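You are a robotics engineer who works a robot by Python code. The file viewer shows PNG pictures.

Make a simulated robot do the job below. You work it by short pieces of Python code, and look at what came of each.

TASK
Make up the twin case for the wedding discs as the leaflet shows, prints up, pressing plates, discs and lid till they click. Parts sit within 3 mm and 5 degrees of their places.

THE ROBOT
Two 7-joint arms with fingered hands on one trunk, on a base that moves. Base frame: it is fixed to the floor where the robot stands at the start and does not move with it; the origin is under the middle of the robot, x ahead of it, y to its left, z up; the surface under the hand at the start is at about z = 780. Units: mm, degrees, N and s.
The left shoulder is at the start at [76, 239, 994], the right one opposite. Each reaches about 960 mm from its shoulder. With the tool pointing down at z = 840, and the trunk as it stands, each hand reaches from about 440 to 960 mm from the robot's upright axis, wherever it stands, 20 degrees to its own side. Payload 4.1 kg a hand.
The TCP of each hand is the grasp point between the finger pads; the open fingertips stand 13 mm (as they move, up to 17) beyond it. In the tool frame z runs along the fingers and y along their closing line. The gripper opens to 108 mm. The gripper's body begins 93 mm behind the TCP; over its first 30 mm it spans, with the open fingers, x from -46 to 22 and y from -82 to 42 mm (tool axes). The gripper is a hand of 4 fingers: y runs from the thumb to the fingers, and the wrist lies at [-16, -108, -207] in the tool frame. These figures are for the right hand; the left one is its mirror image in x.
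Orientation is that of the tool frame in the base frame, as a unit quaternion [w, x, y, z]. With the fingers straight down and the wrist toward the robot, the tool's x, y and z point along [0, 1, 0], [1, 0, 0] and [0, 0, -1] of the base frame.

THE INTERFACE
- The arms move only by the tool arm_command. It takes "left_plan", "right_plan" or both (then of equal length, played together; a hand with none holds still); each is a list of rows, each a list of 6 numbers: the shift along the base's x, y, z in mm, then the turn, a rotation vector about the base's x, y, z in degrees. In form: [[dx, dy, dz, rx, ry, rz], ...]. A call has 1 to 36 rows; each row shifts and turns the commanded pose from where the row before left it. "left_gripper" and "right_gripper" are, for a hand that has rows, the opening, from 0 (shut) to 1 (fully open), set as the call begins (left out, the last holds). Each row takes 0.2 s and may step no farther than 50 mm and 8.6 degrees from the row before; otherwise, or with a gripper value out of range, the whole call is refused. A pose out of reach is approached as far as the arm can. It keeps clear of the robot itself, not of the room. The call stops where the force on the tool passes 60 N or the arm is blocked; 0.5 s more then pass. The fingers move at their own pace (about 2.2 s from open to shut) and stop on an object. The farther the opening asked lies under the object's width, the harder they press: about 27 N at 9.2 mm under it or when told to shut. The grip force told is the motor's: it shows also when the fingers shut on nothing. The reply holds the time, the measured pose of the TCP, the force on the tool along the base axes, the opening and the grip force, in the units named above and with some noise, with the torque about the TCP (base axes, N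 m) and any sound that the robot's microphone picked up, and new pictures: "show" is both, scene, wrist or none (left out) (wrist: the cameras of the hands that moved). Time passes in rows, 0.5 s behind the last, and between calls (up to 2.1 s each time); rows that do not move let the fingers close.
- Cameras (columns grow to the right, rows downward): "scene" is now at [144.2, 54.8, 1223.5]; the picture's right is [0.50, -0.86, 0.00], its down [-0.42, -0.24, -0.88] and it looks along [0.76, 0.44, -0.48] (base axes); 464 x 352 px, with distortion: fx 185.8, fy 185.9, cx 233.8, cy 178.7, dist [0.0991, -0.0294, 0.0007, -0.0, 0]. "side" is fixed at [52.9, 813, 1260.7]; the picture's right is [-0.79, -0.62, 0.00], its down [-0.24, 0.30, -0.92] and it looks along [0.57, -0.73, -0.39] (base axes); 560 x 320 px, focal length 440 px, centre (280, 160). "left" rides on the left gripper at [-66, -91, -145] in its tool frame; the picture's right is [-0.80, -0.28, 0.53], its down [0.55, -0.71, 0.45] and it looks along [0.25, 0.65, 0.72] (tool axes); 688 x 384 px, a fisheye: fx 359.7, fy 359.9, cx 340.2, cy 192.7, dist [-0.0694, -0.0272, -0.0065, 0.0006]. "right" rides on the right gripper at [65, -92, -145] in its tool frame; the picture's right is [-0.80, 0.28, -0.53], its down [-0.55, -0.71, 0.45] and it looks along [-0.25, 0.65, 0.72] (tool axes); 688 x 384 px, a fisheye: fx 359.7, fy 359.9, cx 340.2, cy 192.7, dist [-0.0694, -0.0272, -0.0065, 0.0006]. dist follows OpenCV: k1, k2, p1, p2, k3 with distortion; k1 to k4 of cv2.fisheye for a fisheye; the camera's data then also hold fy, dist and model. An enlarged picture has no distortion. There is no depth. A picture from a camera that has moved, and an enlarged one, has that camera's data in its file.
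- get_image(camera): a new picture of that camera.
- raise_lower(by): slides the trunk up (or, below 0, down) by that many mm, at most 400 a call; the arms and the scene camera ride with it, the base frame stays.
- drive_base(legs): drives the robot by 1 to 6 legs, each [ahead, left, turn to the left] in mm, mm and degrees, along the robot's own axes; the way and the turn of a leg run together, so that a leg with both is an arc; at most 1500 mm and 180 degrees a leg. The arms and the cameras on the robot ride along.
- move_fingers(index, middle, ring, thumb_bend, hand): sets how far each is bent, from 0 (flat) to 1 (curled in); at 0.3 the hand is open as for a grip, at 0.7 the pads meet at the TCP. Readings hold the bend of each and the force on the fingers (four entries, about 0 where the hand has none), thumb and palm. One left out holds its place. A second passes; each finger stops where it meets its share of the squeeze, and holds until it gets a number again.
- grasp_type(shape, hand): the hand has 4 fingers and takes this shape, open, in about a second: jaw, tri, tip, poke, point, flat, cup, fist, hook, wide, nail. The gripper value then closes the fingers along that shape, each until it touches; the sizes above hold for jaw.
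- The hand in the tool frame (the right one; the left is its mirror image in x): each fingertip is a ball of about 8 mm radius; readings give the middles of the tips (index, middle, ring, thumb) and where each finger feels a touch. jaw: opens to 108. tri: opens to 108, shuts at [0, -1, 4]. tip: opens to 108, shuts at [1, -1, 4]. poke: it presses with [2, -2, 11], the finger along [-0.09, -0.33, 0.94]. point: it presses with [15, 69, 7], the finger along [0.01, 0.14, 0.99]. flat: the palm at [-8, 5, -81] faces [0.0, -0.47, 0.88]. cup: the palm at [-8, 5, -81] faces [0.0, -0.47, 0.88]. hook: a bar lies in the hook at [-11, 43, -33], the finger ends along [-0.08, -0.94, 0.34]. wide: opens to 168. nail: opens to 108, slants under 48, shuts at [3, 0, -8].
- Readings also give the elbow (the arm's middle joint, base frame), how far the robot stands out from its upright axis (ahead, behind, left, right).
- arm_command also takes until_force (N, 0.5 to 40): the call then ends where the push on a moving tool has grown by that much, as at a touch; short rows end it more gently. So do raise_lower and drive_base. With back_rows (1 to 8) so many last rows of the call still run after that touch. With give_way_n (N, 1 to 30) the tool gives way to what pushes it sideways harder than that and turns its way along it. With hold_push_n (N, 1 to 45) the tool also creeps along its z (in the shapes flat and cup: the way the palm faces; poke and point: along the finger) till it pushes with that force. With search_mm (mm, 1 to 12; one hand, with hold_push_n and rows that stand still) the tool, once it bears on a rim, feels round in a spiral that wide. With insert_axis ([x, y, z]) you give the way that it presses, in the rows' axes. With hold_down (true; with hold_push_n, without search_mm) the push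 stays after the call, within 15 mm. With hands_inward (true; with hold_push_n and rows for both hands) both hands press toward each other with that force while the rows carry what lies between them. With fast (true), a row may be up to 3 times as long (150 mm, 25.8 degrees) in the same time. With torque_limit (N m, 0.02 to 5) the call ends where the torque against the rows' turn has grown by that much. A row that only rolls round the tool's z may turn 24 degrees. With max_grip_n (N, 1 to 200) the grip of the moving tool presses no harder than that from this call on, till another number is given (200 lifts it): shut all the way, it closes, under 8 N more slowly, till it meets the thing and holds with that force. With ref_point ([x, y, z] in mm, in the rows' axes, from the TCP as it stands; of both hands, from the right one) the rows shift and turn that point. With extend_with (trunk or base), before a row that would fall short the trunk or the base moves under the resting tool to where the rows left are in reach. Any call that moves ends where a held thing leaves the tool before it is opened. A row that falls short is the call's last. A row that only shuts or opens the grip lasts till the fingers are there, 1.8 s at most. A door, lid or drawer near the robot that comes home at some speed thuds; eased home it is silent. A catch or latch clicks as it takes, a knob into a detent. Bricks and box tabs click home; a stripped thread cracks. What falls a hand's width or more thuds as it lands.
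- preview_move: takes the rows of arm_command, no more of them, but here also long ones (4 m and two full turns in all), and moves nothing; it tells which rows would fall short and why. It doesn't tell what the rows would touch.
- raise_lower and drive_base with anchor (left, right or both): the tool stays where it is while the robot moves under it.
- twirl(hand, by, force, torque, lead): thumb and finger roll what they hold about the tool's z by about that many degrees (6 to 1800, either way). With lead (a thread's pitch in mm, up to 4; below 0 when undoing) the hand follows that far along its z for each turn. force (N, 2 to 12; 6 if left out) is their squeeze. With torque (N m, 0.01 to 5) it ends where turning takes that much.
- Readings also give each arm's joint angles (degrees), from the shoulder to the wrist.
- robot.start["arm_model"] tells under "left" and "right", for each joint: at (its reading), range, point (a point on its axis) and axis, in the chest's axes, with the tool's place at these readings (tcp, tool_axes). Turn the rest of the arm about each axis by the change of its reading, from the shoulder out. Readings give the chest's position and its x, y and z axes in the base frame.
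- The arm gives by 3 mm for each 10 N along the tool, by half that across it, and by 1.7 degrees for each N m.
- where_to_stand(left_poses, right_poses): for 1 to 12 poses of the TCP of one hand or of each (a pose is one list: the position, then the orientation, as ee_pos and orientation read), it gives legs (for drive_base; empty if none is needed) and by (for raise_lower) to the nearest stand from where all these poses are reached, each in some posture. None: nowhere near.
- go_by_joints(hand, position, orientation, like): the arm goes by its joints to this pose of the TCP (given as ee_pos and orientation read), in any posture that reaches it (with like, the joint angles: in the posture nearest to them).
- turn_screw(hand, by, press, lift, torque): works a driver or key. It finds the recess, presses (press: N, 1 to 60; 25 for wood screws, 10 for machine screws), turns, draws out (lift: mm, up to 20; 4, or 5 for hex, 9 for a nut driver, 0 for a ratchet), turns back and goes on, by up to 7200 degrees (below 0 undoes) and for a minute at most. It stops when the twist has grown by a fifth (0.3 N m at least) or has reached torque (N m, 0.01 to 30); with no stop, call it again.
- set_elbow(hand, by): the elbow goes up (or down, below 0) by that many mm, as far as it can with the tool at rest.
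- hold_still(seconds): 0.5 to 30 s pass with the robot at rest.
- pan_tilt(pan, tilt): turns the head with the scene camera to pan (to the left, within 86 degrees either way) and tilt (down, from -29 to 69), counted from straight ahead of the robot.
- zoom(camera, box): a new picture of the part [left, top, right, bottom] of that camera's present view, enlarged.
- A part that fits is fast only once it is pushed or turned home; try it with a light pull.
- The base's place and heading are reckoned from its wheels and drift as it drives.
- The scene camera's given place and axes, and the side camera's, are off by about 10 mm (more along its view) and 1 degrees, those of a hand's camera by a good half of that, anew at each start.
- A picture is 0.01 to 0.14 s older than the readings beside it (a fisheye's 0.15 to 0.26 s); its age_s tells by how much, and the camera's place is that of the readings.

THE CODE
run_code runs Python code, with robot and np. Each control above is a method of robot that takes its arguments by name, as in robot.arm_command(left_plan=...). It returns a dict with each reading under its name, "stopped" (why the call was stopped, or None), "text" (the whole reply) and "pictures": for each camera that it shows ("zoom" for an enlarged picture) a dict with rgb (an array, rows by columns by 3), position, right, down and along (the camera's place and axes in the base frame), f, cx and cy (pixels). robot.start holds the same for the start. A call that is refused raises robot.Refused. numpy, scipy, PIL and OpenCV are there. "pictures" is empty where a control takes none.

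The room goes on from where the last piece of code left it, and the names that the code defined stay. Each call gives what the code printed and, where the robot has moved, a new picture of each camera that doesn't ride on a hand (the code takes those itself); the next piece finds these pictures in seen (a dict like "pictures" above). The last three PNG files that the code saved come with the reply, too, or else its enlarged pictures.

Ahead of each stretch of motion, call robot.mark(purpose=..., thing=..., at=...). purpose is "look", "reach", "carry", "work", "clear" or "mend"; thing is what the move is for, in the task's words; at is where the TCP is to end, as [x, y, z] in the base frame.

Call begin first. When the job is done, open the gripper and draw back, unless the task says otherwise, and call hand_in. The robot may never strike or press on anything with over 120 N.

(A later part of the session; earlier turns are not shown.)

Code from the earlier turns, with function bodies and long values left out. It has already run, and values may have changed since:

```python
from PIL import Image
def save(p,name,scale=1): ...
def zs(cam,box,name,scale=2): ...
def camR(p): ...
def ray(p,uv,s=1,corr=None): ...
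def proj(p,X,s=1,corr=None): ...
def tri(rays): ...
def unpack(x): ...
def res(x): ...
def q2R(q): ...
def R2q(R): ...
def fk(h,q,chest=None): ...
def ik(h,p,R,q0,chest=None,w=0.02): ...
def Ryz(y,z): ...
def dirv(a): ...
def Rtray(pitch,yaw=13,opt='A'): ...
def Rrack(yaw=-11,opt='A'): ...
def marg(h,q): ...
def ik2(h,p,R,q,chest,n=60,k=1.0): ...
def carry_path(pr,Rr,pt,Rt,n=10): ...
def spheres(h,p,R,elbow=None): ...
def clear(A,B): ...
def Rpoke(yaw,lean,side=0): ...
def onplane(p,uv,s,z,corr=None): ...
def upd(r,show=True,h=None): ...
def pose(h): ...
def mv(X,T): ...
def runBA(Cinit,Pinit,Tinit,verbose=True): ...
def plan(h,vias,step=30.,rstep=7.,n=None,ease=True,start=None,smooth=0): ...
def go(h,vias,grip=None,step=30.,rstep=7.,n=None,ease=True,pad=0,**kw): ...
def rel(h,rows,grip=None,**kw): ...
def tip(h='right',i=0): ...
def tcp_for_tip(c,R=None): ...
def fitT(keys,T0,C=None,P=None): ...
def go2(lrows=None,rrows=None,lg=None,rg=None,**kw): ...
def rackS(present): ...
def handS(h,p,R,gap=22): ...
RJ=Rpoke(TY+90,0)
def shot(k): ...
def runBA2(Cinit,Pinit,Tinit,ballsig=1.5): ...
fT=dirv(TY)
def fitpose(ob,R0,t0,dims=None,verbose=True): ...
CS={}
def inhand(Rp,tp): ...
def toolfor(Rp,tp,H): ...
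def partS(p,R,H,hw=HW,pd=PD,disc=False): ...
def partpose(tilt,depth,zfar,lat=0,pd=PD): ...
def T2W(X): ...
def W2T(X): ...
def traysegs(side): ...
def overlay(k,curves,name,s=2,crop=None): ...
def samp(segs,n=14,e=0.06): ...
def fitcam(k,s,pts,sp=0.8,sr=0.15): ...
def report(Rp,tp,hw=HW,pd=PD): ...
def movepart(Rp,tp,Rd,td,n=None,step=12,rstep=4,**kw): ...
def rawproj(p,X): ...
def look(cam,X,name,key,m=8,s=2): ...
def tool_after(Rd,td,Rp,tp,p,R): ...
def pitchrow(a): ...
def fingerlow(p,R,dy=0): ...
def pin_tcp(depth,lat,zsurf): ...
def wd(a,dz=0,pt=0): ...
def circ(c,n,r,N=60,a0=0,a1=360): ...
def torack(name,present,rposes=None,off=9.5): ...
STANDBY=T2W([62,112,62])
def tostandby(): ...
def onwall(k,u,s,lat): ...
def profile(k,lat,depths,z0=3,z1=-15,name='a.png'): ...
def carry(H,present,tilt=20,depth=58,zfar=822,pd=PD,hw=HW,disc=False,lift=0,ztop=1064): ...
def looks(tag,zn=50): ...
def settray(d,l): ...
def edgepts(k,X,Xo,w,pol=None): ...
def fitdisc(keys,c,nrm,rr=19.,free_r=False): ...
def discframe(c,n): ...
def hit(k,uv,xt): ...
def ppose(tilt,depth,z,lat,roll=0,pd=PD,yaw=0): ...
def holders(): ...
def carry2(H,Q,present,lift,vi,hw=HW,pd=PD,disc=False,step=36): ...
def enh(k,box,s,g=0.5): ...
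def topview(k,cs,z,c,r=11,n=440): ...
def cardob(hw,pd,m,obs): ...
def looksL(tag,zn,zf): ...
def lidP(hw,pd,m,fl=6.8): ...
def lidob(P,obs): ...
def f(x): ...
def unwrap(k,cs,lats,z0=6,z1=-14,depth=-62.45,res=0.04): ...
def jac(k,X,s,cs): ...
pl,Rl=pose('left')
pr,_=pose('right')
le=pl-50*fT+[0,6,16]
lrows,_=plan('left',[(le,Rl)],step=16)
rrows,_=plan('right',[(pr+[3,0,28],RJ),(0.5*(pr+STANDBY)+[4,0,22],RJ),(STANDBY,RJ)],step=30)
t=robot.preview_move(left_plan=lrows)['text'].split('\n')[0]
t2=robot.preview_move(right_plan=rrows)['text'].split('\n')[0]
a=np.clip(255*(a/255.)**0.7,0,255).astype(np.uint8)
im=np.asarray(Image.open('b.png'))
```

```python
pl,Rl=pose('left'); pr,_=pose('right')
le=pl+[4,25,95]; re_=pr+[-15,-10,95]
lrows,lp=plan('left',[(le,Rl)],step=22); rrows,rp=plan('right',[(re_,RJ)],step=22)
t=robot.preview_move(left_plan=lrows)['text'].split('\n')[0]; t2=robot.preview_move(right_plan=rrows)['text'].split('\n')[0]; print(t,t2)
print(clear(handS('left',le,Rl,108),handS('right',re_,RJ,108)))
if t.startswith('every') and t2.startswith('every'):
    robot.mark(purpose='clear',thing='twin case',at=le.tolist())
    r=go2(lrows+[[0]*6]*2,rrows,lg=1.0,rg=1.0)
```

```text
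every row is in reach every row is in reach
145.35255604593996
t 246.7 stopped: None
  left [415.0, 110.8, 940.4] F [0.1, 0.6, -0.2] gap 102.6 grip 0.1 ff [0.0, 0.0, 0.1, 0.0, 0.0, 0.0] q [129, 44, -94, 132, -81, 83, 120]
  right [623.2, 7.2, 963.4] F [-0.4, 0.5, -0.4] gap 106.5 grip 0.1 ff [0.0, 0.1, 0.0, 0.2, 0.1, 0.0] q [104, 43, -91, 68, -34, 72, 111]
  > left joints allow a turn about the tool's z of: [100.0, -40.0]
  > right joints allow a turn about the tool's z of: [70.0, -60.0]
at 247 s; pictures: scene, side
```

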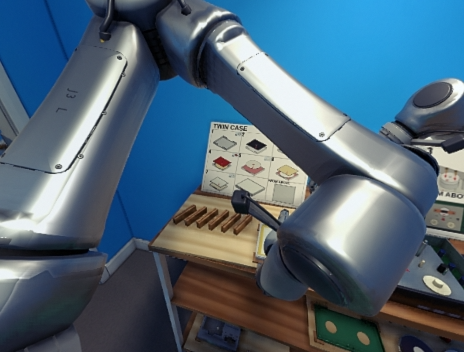

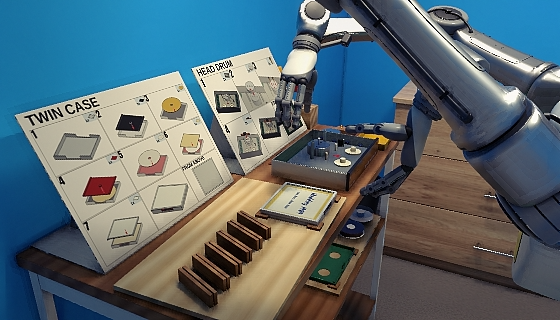

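```python
zs('side',[0,50,420,320],'a.png',2)
zs('side',[250,175,345,240],'b.png',2)
zs('scene',[130,110,464,340],'c.png',2)
```

```text
at 247 s; pictures: a.png, b.png, c.png
```

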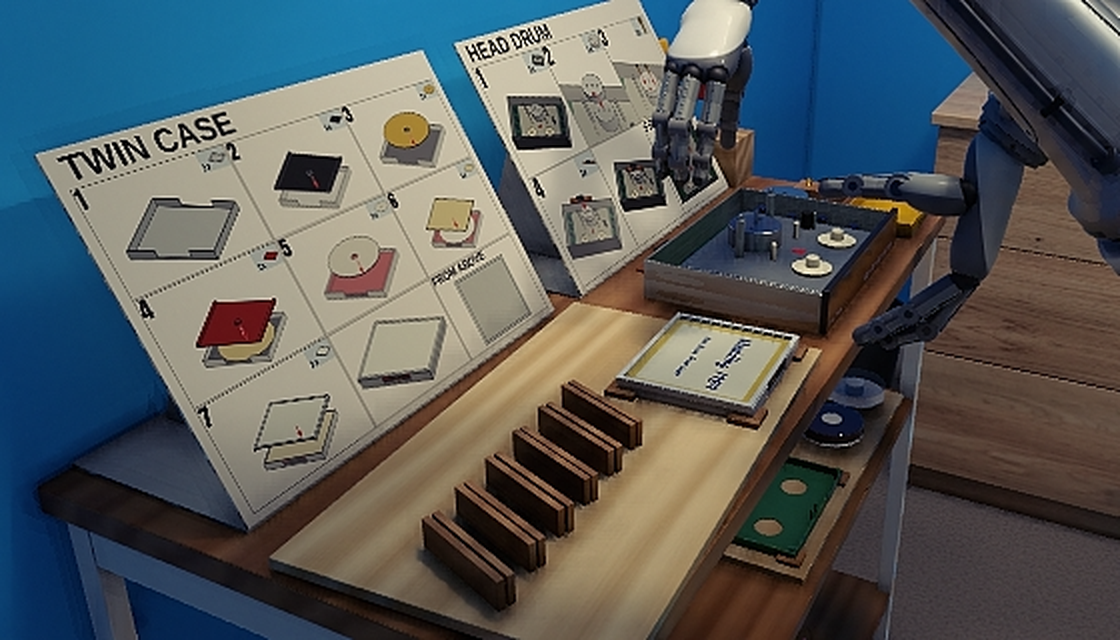

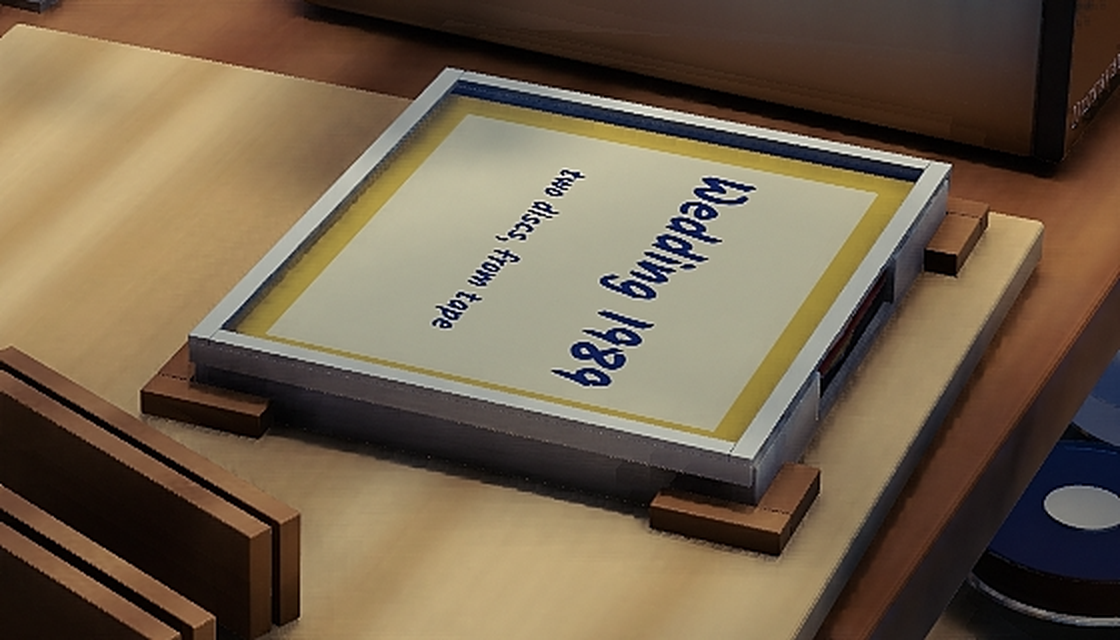

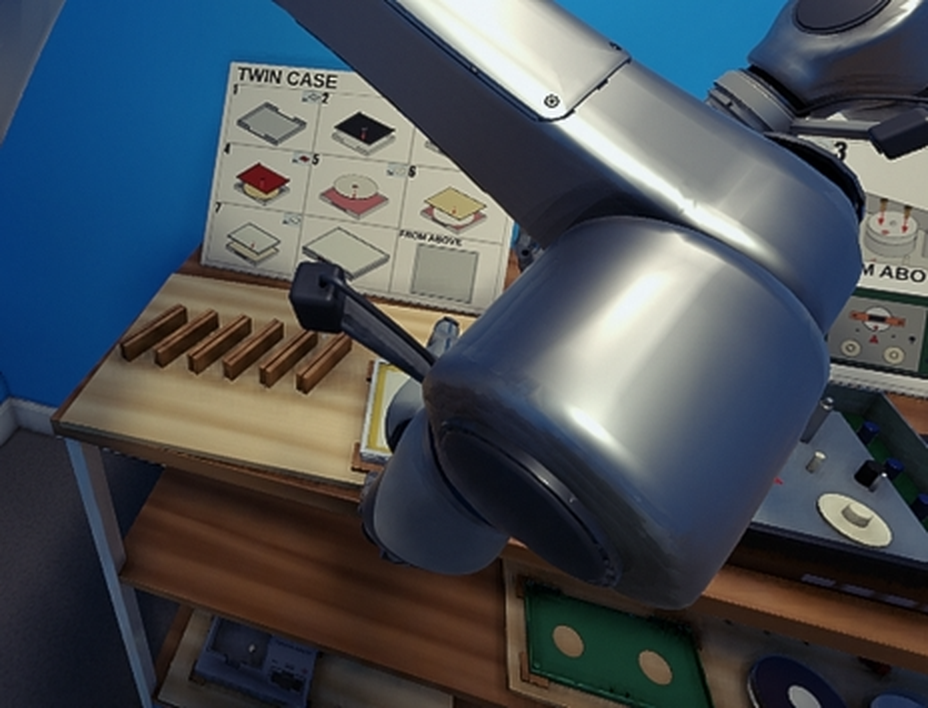

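Request:
hand_in()

```text
Handed in.
```

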